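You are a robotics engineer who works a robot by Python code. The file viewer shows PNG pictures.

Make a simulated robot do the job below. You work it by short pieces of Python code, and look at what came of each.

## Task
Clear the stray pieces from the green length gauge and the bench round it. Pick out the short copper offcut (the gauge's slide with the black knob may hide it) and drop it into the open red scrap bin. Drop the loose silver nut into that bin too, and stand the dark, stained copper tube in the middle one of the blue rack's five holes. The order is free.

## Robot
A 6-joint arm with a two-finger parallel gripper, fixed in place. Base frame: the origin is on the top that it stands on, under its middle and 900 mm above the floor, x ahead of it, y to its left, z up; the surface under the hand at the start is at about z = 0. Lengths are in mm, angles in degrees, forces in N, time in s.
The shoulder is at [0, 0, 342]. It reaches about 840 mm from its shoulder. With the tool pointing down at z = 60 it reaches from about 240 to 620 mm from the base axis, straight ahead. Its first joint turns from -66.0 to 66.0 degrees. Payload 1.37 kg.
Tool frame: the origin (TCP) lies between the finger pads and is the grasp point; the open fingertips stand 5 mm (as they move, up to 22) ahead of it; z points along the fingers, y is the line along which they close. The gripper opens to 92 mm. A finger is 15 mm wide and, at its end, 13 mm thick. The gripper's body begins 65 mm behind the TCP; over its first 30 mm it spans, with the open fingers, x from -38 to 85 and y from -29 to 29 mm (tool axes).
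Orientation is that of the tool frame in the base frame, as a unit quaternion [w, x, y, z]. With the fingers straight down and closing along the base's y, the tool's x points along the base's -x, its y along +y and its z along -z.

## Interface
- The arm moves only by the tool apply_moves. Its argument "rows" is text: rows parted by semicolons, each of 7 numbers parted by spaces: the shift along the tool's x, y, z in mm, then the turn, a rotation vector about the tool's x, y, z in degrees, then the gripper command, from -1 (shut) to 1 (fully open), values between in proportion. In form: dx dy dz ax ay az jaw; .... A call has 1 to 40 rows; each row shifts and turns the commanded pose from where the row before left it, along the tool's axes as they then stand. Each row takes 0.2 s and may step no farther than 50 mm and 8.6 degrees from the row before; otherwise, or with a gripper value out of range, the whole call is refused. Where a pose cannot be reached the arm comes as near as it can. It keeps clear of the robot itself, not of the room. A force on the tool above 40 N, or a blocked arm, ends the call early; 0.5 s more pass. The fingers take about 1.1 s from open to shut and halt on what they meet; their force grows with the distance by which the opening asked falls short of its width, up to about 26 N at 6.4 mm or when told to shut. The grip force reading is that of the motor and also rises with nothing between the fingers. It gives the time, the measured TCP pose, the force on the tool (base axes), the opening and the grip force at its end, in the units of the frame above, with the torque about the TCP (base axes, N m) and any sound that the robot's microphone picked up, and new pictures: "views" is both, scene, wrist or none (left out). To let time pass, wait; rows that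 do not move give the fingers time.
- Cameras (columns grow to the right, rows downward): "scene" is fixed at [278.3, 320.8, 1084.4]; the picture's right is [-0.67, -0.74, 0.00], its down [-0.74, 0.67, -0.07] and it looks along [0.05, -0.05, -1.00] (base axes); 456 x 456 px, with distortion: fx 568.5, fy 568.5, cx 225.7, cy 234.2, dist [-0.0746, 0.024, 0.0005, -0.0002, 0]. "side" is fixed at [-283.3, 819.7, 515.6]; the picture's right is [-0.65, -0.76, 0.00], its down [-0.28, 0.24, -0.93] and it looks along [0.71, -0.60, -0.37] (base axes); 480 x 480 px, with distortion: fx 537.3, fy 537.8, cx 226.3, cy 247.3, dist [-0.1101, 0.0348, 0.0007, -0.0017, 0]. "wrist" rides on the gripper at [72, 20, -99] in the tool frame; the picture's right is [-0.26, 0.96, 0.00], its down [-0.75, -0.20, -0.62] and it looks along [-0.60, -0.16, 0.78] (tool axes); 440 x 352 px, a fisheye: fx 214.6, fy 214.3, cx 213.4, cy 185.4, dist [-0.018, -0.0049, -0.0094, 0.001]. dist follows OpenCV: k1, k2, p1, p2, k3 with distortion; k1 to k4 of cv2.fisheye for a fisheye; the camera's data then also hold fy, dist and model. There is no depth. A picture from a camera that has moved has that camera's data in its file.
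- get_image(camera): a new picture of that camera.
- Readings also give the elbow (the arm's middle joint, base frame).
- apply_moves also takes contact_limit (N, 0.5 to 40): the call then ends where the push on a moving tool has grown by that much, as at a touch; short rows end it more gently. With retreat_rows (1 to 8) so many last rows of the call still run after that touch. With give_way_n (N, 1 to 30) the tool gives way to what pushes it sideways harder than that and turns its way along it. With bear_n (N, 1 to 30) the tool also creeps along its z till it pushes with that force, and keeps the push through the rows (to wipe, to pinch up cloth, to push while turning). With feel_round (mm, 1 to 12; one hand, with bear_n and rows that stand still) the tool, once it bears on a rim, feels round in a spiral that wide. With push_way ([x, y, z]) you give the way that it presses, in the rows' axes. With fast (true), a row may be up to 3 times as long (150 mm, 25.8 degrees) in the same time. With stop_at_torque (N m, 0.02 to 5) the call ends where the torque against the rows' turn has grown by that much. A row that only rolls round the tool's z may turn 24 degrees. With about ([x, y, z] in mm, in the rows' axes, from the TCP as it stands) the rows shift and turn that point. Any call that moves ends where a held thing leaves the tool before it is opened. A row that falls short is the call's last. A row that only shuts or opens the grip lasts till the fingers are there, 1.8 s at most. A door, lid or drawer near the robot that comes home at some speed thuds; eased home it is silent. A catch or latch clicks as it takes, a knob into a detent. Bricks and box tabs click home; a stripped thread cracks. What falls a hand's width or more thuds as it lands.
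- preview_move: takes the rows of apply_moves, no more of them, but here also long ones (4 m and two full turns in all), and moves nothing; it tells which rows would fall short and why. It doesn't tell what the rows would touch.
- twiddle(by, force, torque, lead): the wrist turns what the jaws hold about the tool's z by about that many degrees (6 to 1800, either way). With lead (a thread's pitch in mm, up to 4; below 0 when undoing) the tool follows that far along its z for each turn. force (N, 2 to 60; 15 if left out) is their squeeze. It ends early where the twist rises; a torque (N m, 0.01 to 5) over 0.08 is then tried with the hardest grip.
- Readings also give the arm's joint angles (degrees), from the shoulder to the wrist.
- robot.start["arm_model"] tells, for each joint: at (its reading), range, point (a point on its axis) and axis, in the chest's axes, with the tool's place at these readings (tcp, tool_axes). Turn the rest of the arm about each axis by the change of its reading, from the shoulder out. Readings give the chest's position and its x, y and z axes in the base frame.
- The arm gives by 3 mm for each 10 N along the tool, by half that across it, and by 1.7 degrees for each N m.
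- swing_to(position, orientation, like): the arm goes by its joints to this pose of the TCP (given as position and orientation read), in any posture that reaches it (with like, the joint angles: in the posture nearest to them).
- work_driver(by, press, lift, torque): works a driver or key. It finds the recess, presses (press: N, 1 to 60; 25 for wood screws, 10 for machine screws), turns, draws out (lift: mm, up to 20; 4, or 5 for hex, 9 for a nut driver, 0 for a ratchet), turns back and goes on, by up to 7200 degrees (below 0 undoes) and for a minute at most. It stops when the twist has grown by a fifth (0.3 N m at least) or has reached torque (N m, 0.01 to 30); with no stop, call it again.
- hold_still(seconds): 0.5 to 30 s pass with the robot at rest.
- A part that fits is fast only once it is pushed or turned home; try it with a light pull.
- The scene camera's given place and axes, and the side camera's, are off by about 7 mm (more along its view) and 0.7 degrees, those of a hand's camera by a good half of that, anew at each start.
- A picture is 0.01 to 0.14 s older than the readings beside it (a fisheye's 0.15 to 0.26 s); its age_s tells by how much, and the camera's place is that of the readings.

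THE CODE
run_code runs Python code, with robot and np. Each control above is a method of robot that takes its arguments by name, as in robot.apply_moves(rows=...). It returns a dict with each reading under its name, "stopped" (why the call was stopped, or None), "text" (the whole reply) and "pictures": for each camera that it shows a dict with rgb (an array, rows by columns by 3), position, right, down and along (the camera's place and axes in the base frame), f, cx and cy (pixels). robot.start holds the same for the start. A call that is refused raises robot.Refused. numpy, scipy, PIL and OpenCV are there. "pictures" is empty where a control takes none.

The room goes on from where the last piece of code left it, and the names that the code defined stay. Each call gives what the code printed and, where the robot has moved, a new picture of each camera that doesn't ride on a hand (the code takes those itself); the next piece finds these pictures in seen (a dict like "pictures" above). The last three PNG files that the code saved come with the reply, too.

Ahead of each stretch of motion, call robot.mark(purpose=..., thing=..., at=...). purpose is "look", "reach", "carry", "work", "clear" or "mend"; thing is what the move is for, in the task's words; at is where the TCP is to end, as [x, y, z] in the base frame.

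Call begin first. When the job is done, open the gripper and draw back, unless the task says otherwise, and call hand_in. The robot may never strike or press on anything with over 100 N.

Request:
begin()

```text
The code runs in /workdir/runs/start0.
time_s: 0.0
position: [222.9, 280.2, 389.2]
orientation: [-0.001, 0.0, 1.0, -0.001]
force: [-0.7, 0.0, -0.2]
wrist_torque: [-0.02, 0.01, 0.01]
grip_width: 92.0
grasp_force: 0.0
joint angles: [-51.5, 10.5, 0.0, 107.4, 0.0, 62.1, 51.5]
elbow: [61.3, 73.4, 691.1]
chest position: [0.2, -1.6, 342.3]
chest axes: [[1.0, -0.0002, 0.0], [0.0002, 1.0, 0.0], [0.0, 0.0, 1.0]]
at 0 s; pictures: scene, side
```

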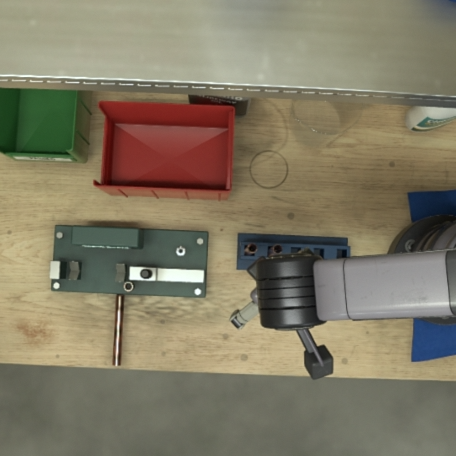

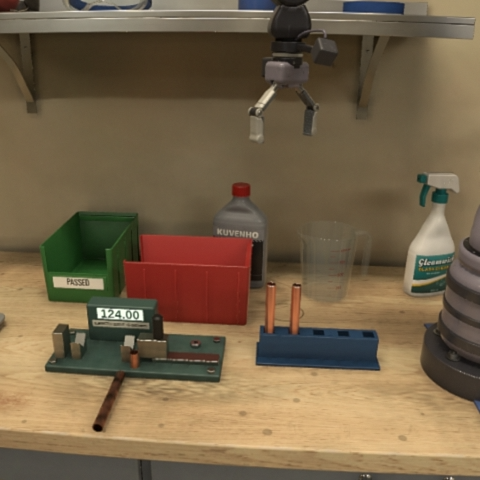

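```python
from PIL import Image
import cv2
print(robot.start.keys())
print(robot.start['arm_model'])
P=robot.start['pictures']
for k,v in P.items():
    print(k,{a:b for a,b in v.items() if a!='rgb'})
def up(rgb,box,s,name):
    im=Image.fromarray(rgb).crop(box)
    im=im.resize((im.width*s,im.height*s),Image.BICUBIC); im.save(name)
up(P['scene']['rgb'],(30,200,260,380),5,'a.png')
up(P['side']['rgb'],(30,270,250,440),5,'b.png')
w=robot.get_image(camera='wrist')
print(w['text'])
print({a:b for a,b in w['pictures']['wrist'].items() if a!='rgb'})
up(w['pictures']['wrist']['rgb'],(0,0,440,352),3,'c.png')
```

```text
dict_keys(['stopped', 'text', 'time_s', 'position', 'orientation', 'force', 'wrist_torque', 'grip_width', 'grasp_force', 'joint angles', 'elbow', 'chest position', 'chest axes', 'pictures', 'arm_model'])
{'at': [-51.54, 10.53, 0.0, 107.42, 0.01, 62.05, 51.54], 'range': [[-64.0, 64.0], [-84.0, 118.0], [0.0, 0.0], [2.0, 147.0], [-164.0, 164.0], [-115.0, 115.0], [-172.0, 172.0]], 'point': [[0.0, 0.0, -122.0], [0.0, 0.0, 0.0], [12.2, 15.4, 105.7], [59.4, 74.8, 346.8], [117.8, 148.3, 331.5], [223.0, 280.8, 241.7], [223.0, 280.8, 173.7]], 'axis': [[0.0, 0.0, -1.0], [-0.7831, 0.6219, 0.0], [0.0, 0.0, 0.0], [-0.7831, 0.6219, 0.0], [0.5494, 0.6917, -0.4687], [-0.783, 0.622, 0.0002], [-0.0002, 0.0001, -1.0]], 'slides': [False, False, False, False, False, False, False], 'tcp': [222.9, 280.8, 47.7], 'tool_axes': [[-1.0, 0.0001, 0.0002], [0.0001, 1.0, 0.0001], [-0.0002, 0.0001, -1.0]]}
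scene {'position': array([ 278.3,  320.8, 1084.4]), 'right': array([-0.6704, -0.742 ,  0.    ]), 'down': array([-0.74  ,  0.6686, -0.0729]), 'along': array([ 0.0541, -0.0489, -0.9973]), 'f': 568.5, 'cx': 225.7, 'cy': 234.2, 'fy': 568.5, 'dist': array([-0.0746,  0.024 ,  0.0005, -0.0002,  0.    ]), 'model': 'radial', 'age_s': 0.032}
wrist {'position': array([152. , 300.1, 488. ]), 'right': array([2.609e-01, 9.654e-01, 8.000e-04]), 'down': array([ 0.7542, -0.2044,  0.6241]), 'along': array([ 0.6026, -0.1622, -0.7813]), 'f': 214.6, 'cx': 213.4, 'cy': 185.4, 'fy': 214.3, 'dist': array([-0.018 , -0.0049, -0.0094,  0.001 ]), 'model': 'fisheye', 'age_s': 0.168}
side {'position': array([-283.3,  819.7,  515.6]), 'right': array([-0.6491, -0.7607,  0.    ]), 'down': array([-0.2821,  0.2407, -0.9287]), 'along': array([ 0.7065, -0.6028, -0.3708]), 'f': 537.3, 'cx': 226.3, 'cy': 247.3, 'fy': 537.8, 'dist': array([-0.1101,  0.0348,  0.0007, -0.0017,  0.    ]), 'model': 'radial', 'age_s': 0.038}
taken
{'position': array([152. , 300.1, 488. ]), 'right': array([2.609e-01, 9.654e-01, 8.000e-04]), 'down': array([ 0.7542, -0.2044,  0.6241]), 'along': array([ 0.6026, -0.1622, -0.7813]), 'f': 214.6, 'cx': 213.4, 'cy': 185.4, 'fy': 214.3, 'dist': array([-0.018 , -0.0049, -0.0094,  0.001 ]), 'model': 'fisheye', 'age_s': 0.168}
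at 0 s; pictures: a.png, b.png, c.png
```

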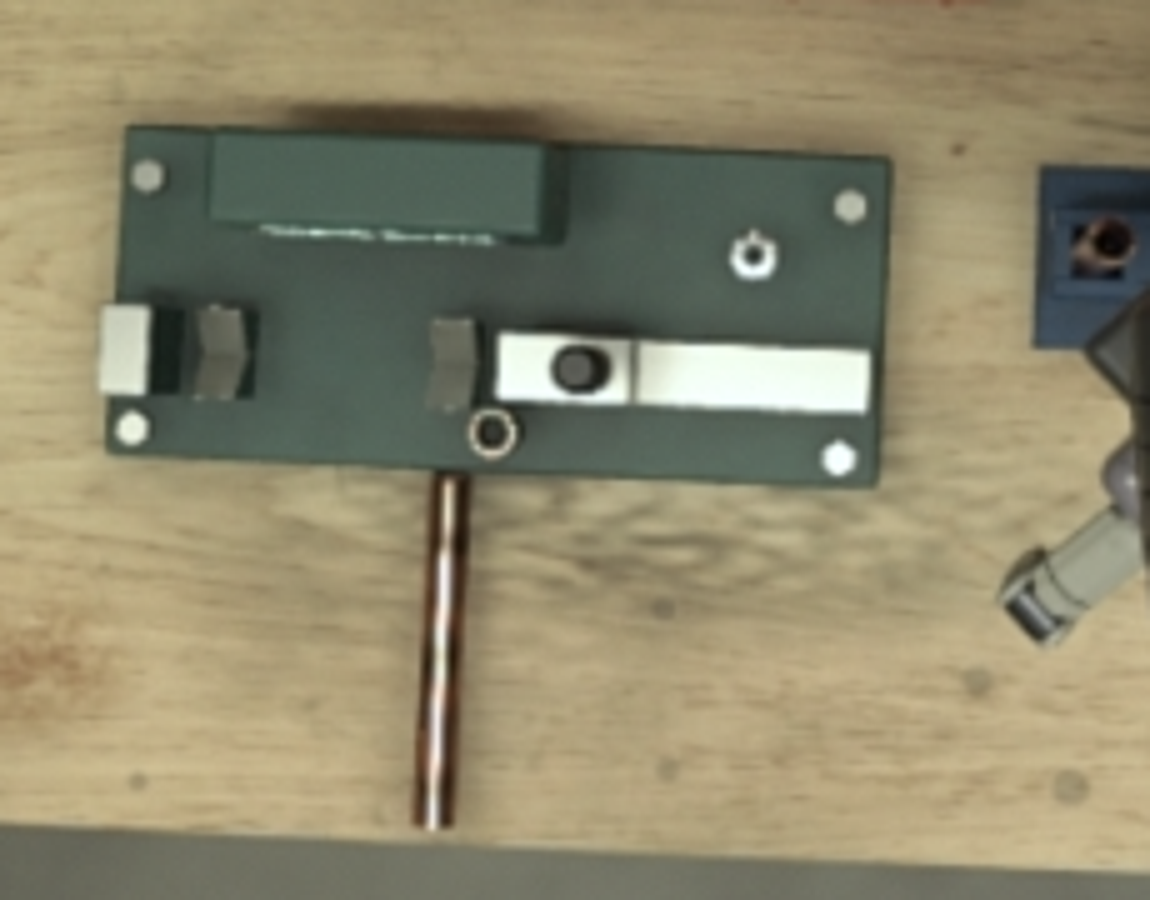

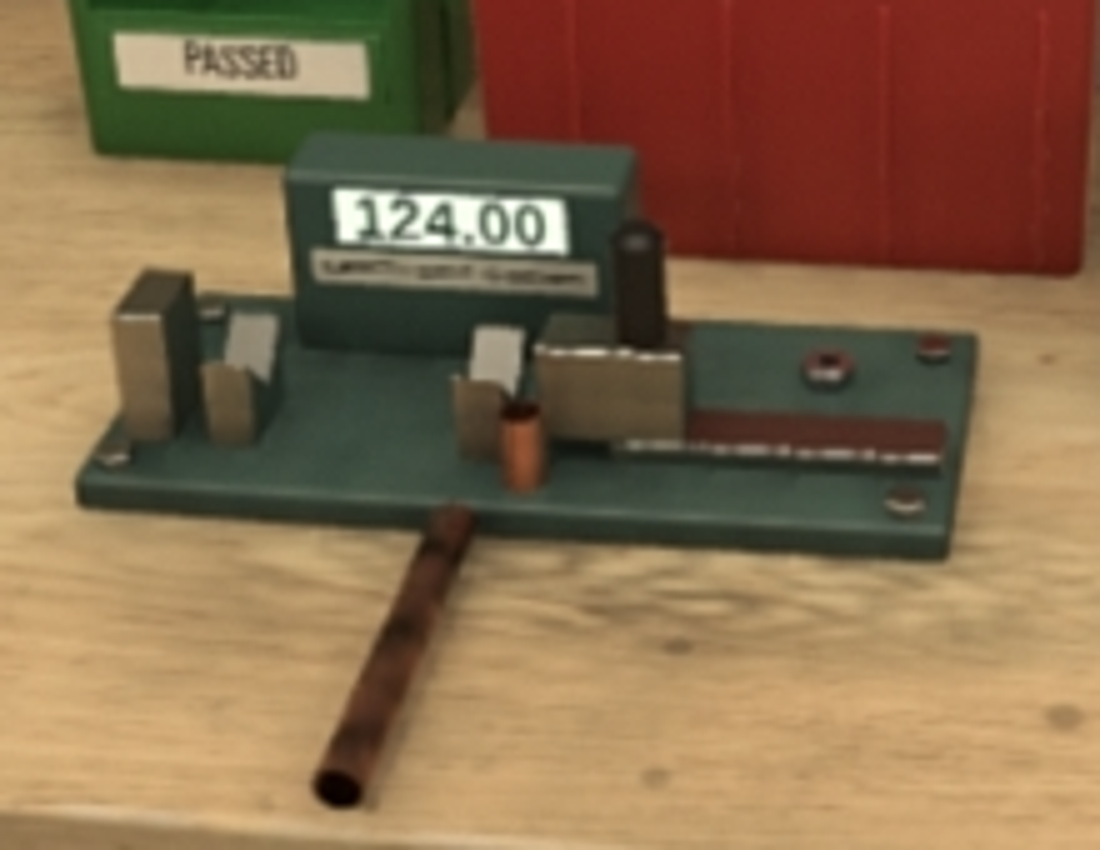

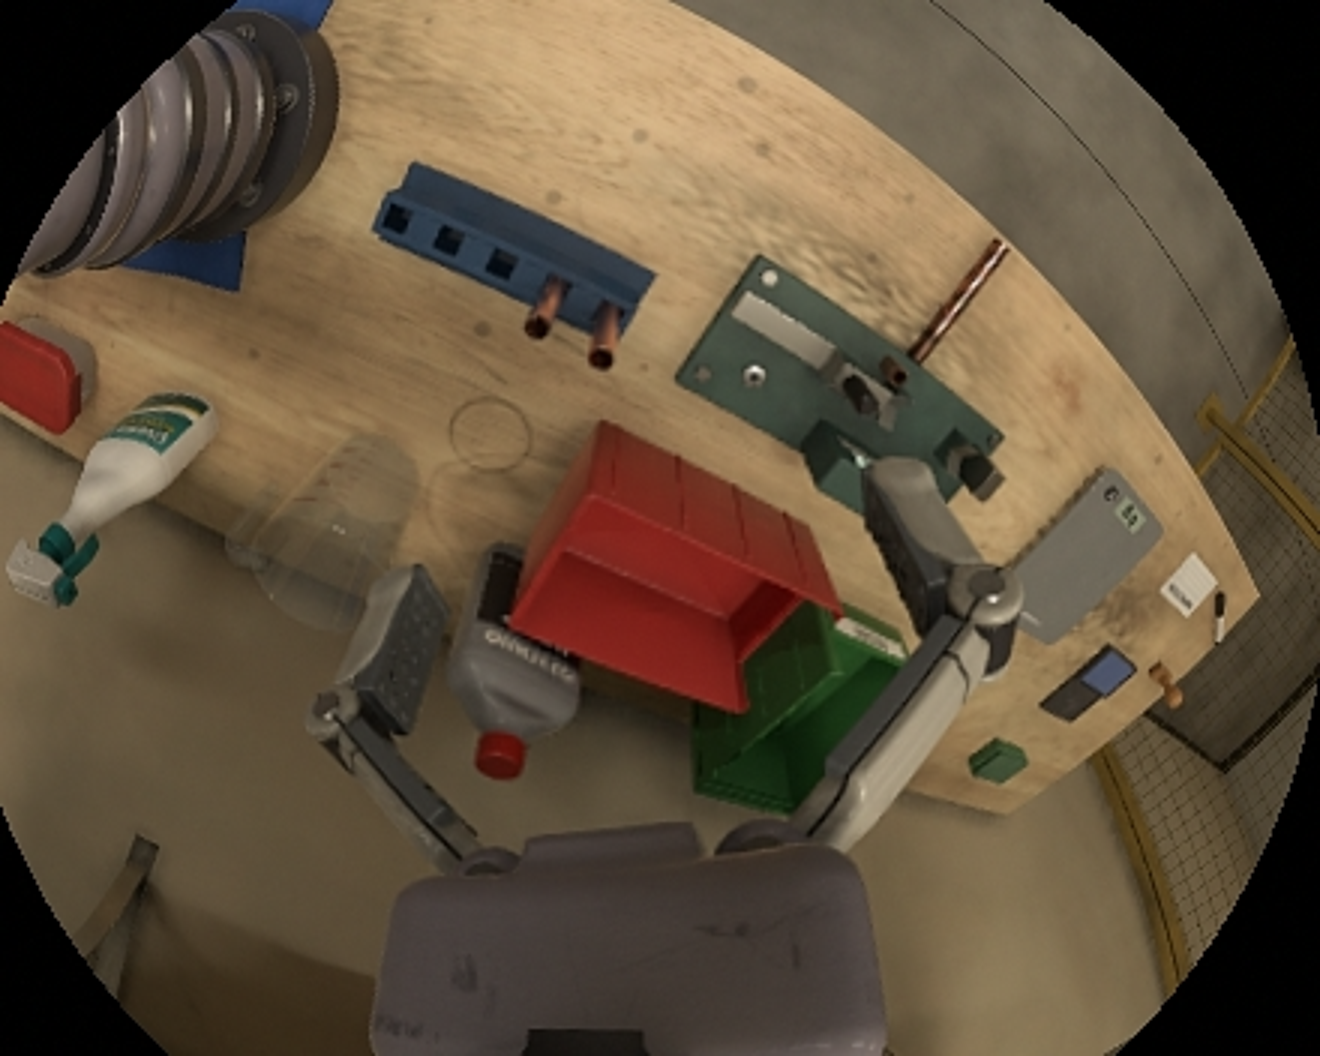

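```python
from scipy.spatial.transform import Rotation as Rot
from PIL import ImageDraw
def avg(cam,n=6):
    ps=[robot.get_image(camera=cam)['pictures'][cam] for _ in range(n)]
    p=dict(ps[-1]); p['rgb']=np.mean([q['rgb'].astype(float) for q in ps],0).round().astype(np.uint8)
    return p
def K(p): return np.array([[p['f'],0,p['cx']],[0,p['fy'],p['cy']],[0,0,1.]])
def RC(p):
    M=np.array([p['right'],p['down'],p['along']]).T
    u,s,vt=np.linalg.svd(M); return u@vt
def ray(p,uv):
    a=np.array(uv,float).reshape(1,1,2)
    if p['model']=='fisheye': n=cv2.fisheye.undistortPoints(a,K(p),np.array(p['dist'],float))
    else: n=cv2.undistortPoints(a,K(p),np.array(p['dist'],float))
    d=RC(p)@np.array([n[0,0,0],n[0,0,1],1]); return d/np.linalg.norm(d)
def proj(p,X):
    X=np.atleast_2d(np.array(X,float)); c=(X-p['position'])@RC(p)
    if p['model']=='fisheye': uv=cv2.fisheye.projectPoints(c.reshape(-1,1,3),np.zeros(3),np.zeros(3),K(p),np.array(p['dist'],float))[0]
    else: uv=cv2.projectPoints(c.reshape(-1,1,3),np.zeros(3),np.zeros(3),K(p),np.array(p['dist'],float))[0]
    return uv.reshape(-1,2)
def onz(p,uv,z):
    d=ray(p,uv); return p['position']+d*(z-p['position'][2])/d[2]
def tri(obs):
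    A=np.zeros((3,3));b=np.zeros(3)
    for p,uv in obs:
        d=ray(p,uv);M=np.eye(3)-np.outer(d,d);A+=M;b+=M@p['position']
    X=np.linalg.solve(A,b)
    return X,[ (proj(p,X)[0]-uv).round(1) for p,uv in obs]
def grid(p,box,s,name,step=10,pts=None,gain=1.0,gamma=1.0):
    rgb=p['rgb']
    rgb=(255*np.clip(gain*(rgb/255.)**gamma,0,1)).astype(np.uint8)
    im=Image.fromarray(rgb).crop(box)
    im=im.resize((im.width*s,im.height*s),Image.BICUBIC)
    d=ImageDraw.Draw(im)
    for u in range((box[0]//step+1)*step,box[2],step):
        x=(u-box[0]+.5)*s; d.line([(x,0),(x,8)],fill=(255,255,0)); d.text((x-8,10),str(u),fill=(255,255,0))
        for v in range((box[1]//step+1)*step,box[3],step):
            y=(v-box[1]+.5)*s; d.rectangle([x-.5,y-.5,x+.5,y+.5],fill=(0,255,255))
    for v in range((box[1]//step+1)*step,box[3],step):
        y=(v-box[1]+.5)*s; d.line([(0,y),(8,y)],fill=(255,255,0)); d.text((10,y-5),str(v),fill=(255,255,0))
    if pts is not None:
        for u,v in pts:
            x=(u-box[0]+.5)*s;y=(v-box[1]+.5)*s
            d.line([(x-4,y),(x+4,y)],fill=(255,0,255)); d.line([(x,y-4),(x,y+4)],fill=(255,0,255))
    im.save(name)
S0=avg('scene');D0=avg('side');W0=avg('wrist')
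grid(S0,(40,215,220,375),7,'a.png')
grid(D0,(35,285,235,440),7,'b.png')
grid(W0,(215,70,345,185),10,'c.png')
```

```text
at 0 s; pictures: a.png, b.png, c.png
```

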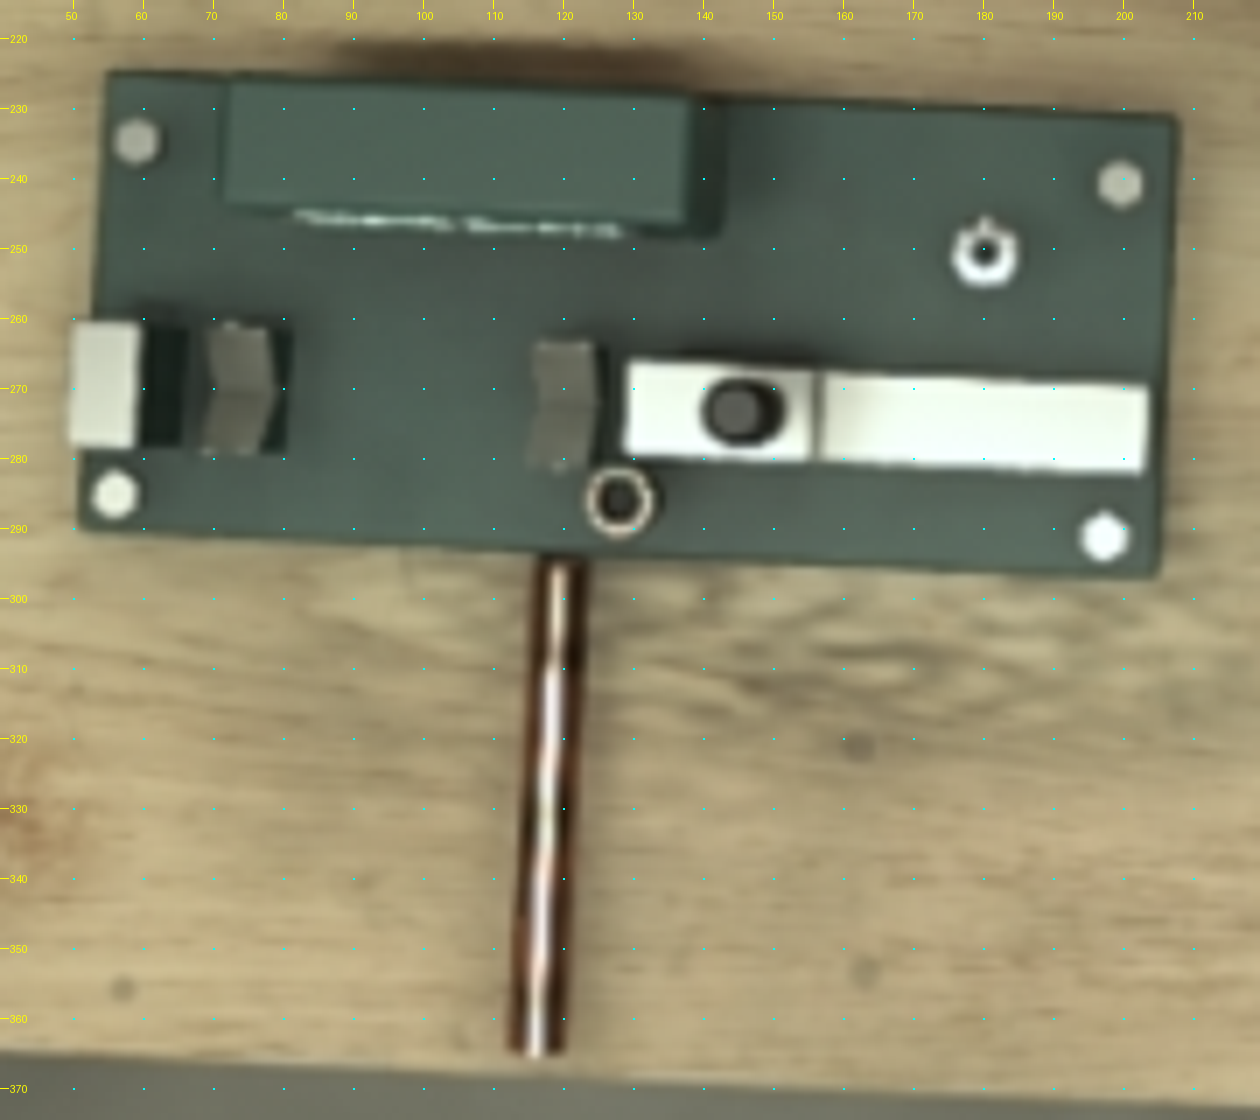

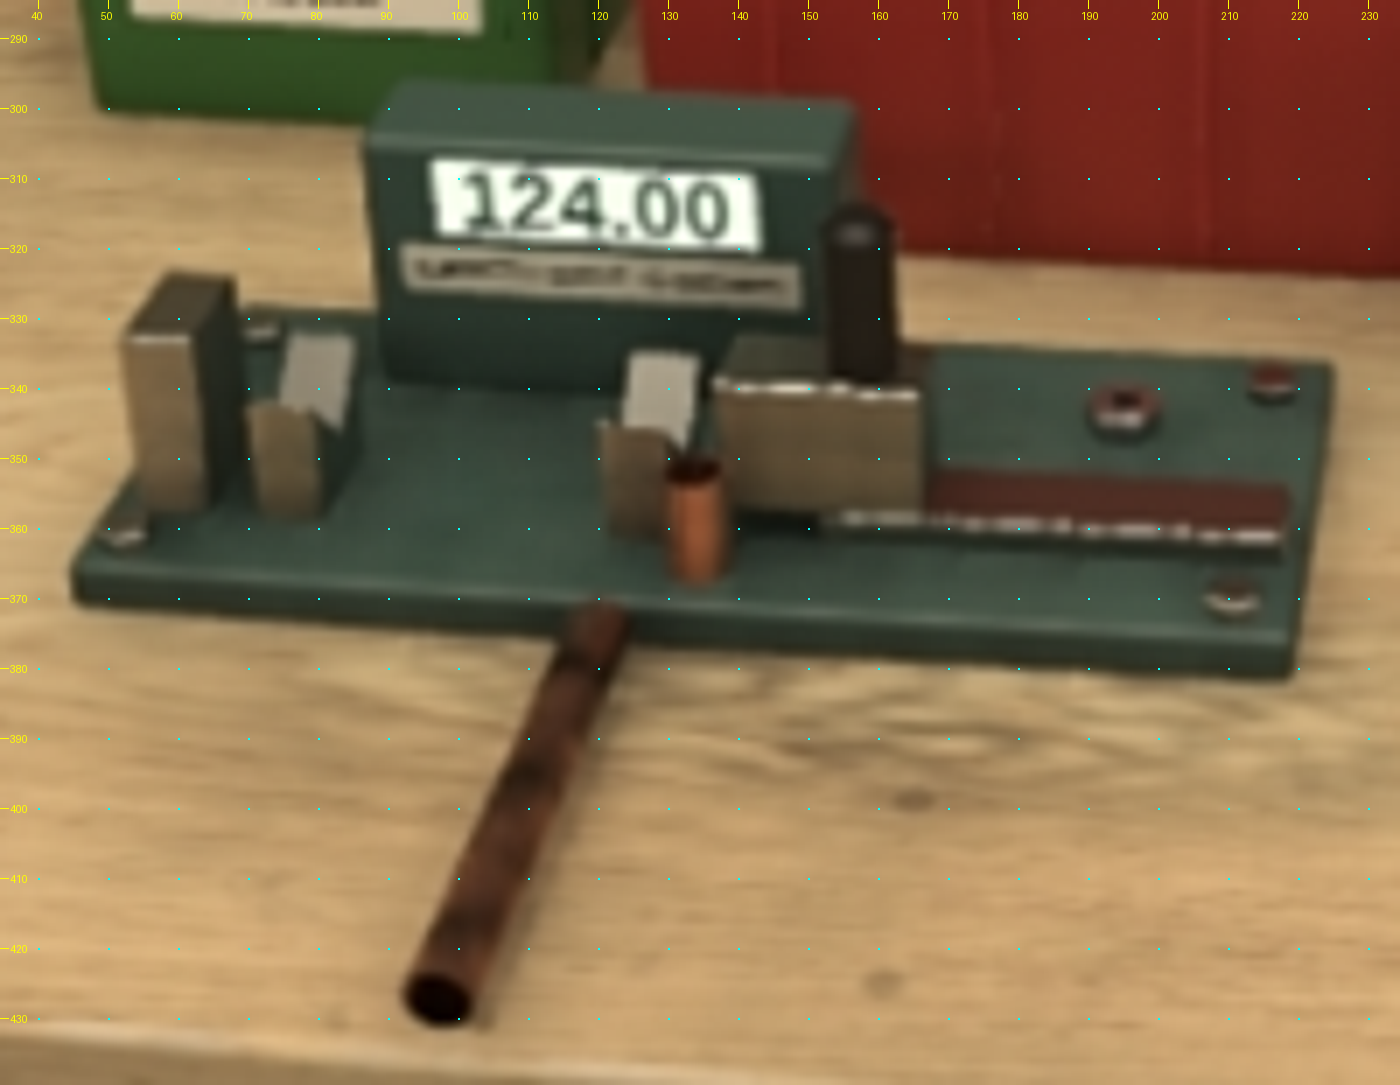

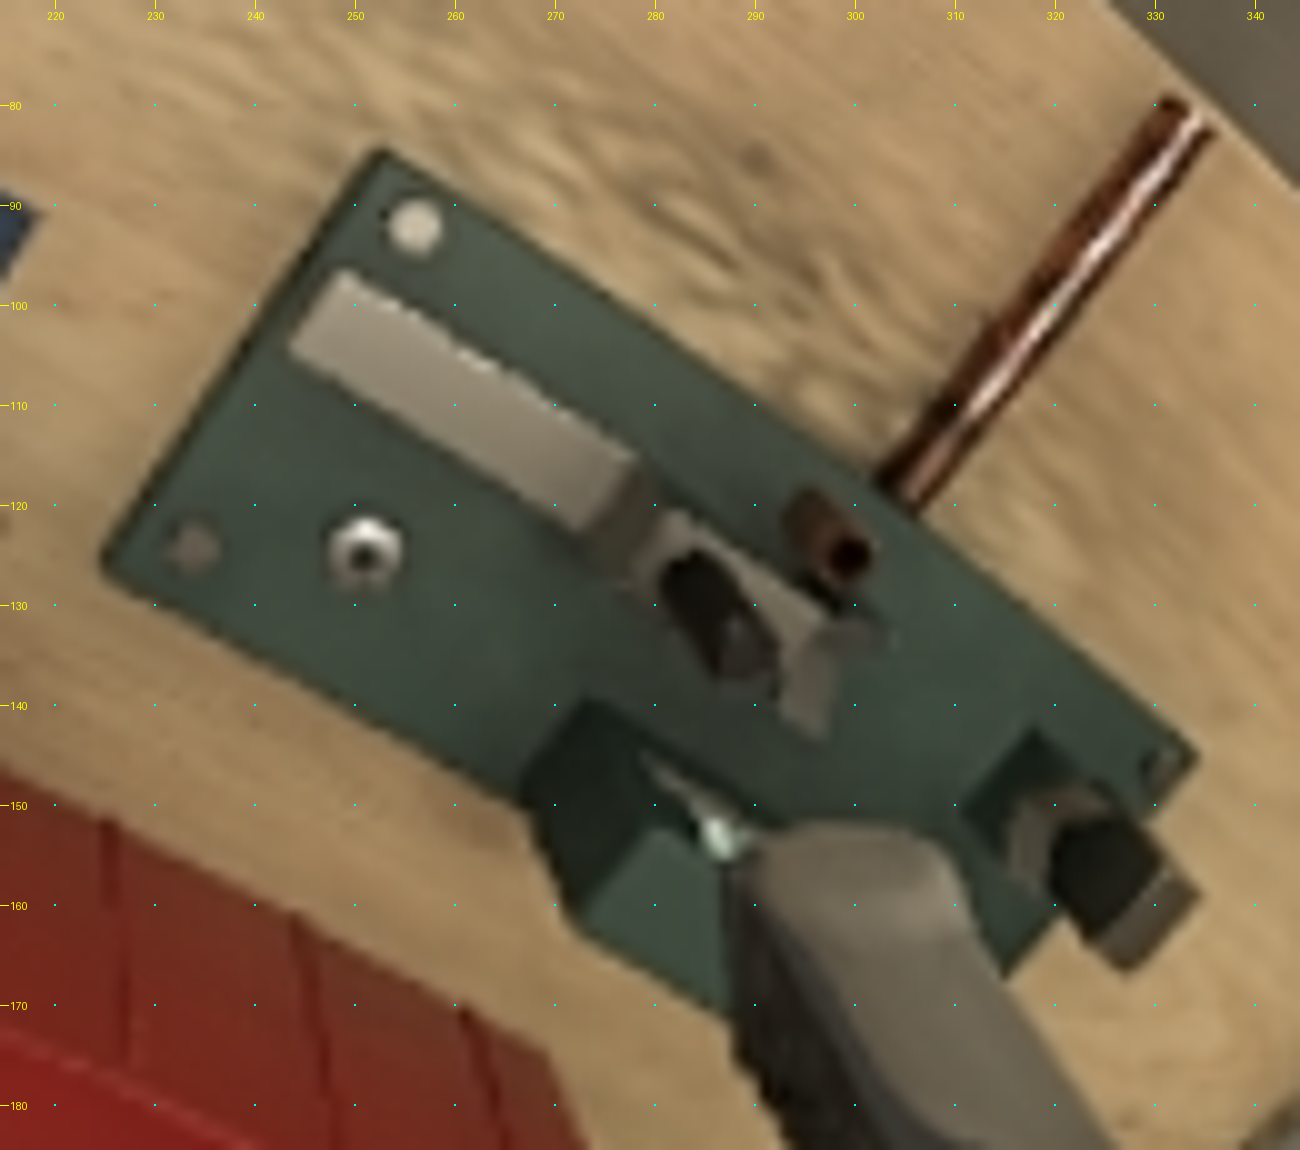

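```python
grid(S0,(230,220,360,280),10,'a.png',gamma=.7)
grid(D0,(245,272,390,380),9,'b.png',gamma=.8)
grid(W0,(115,45,230,130),11,'c.png',gamma=.7)
```

```text
at 0 s; pictures: a.png, b.png, c.png
```

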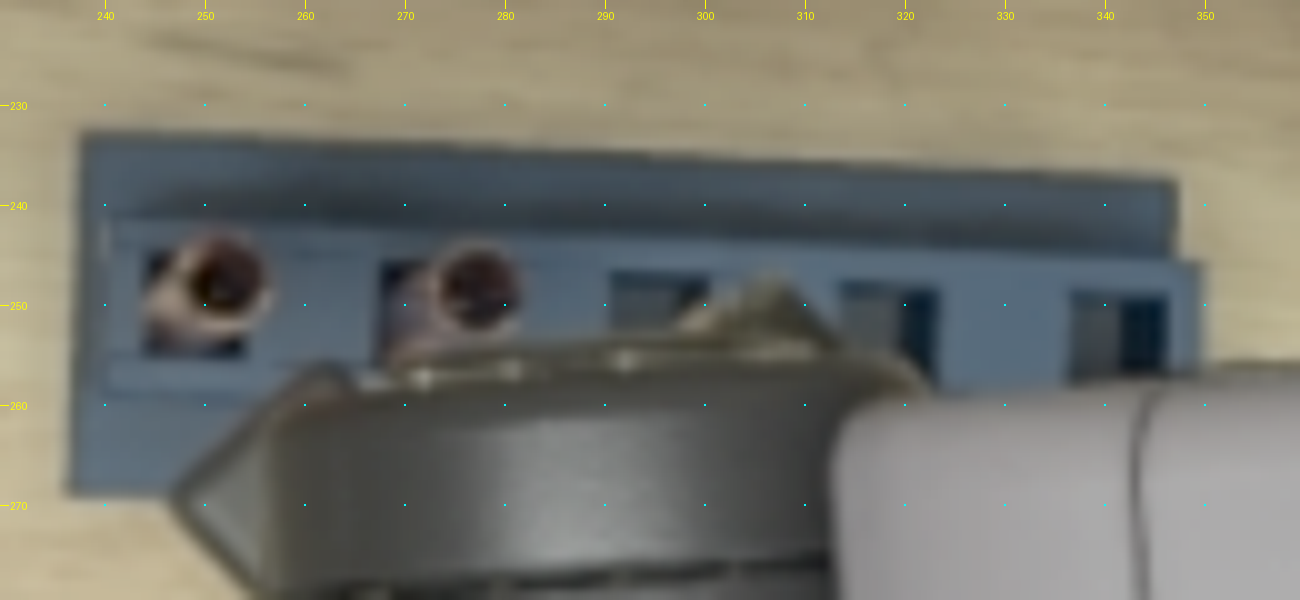

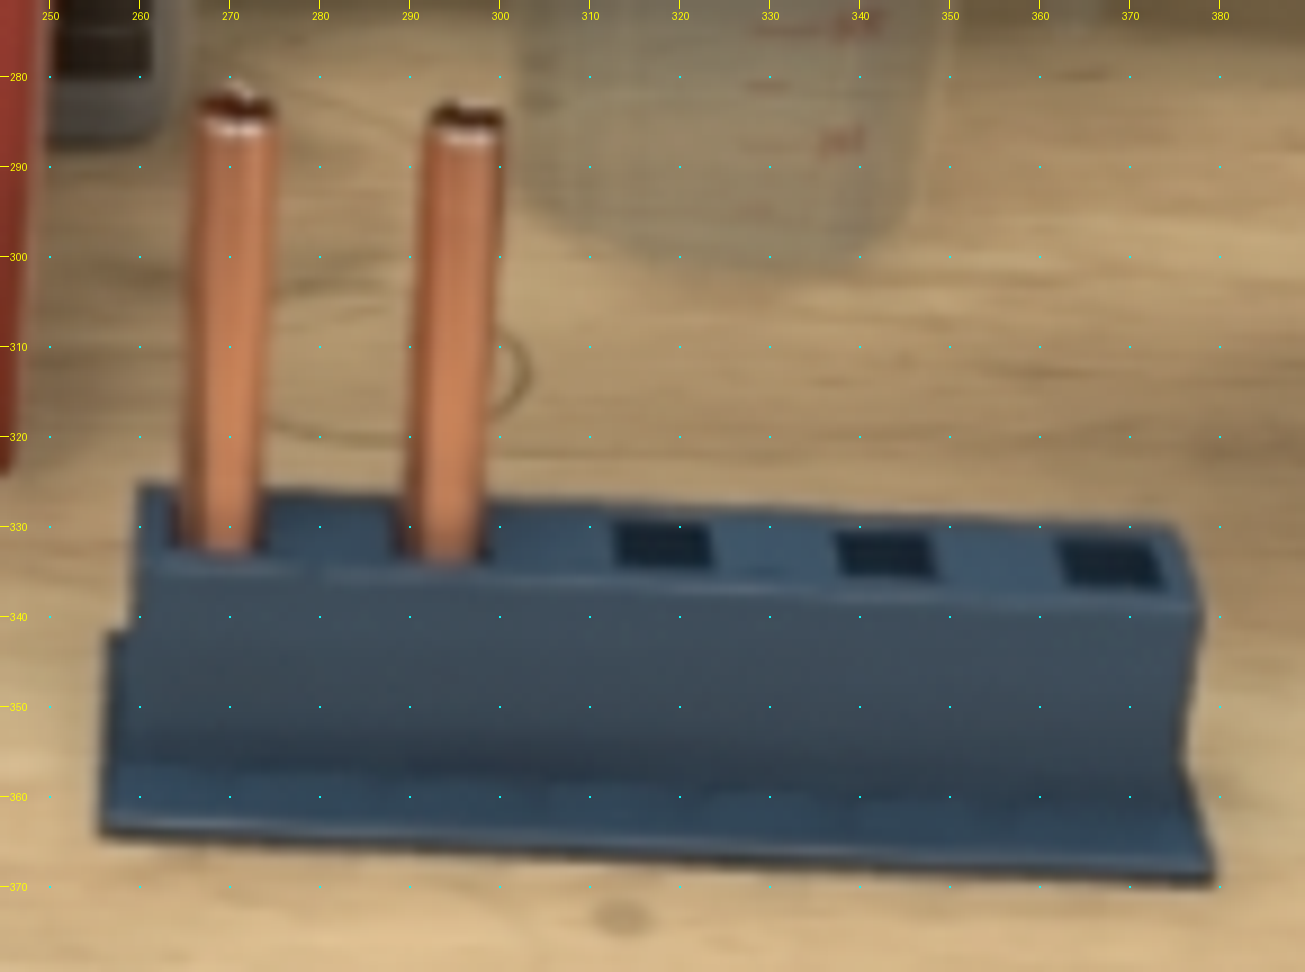

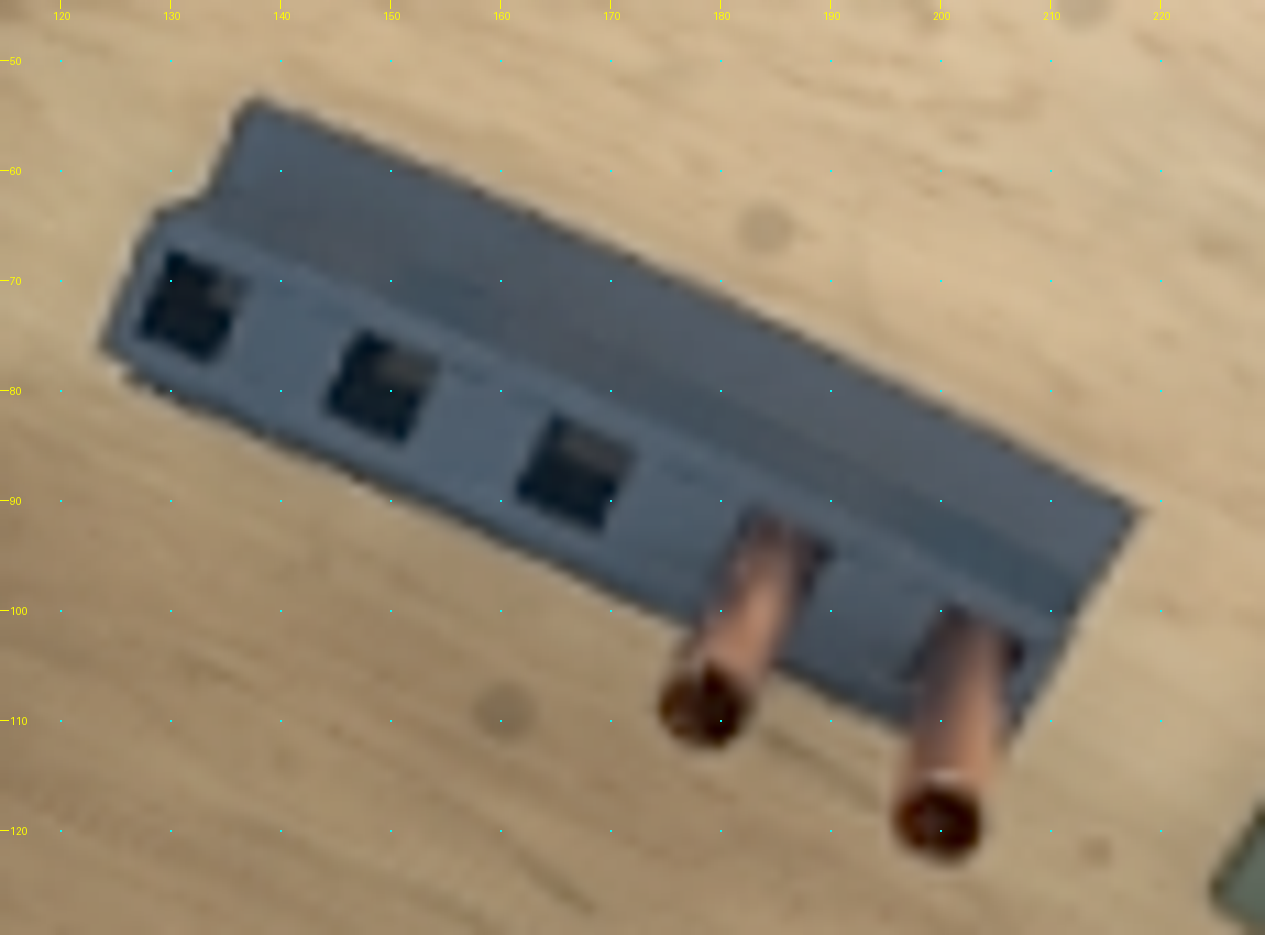

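```python
grid(S0,(0,60,456,400),3,'a.png',step=20)
grid(D0,(0,0,480,480),3,'b.png',step=20)
grid(W0,(130,10,300,160),8,'c.png')
```

```text
at 0 s; pictures: a.png, b.png, c.png
```

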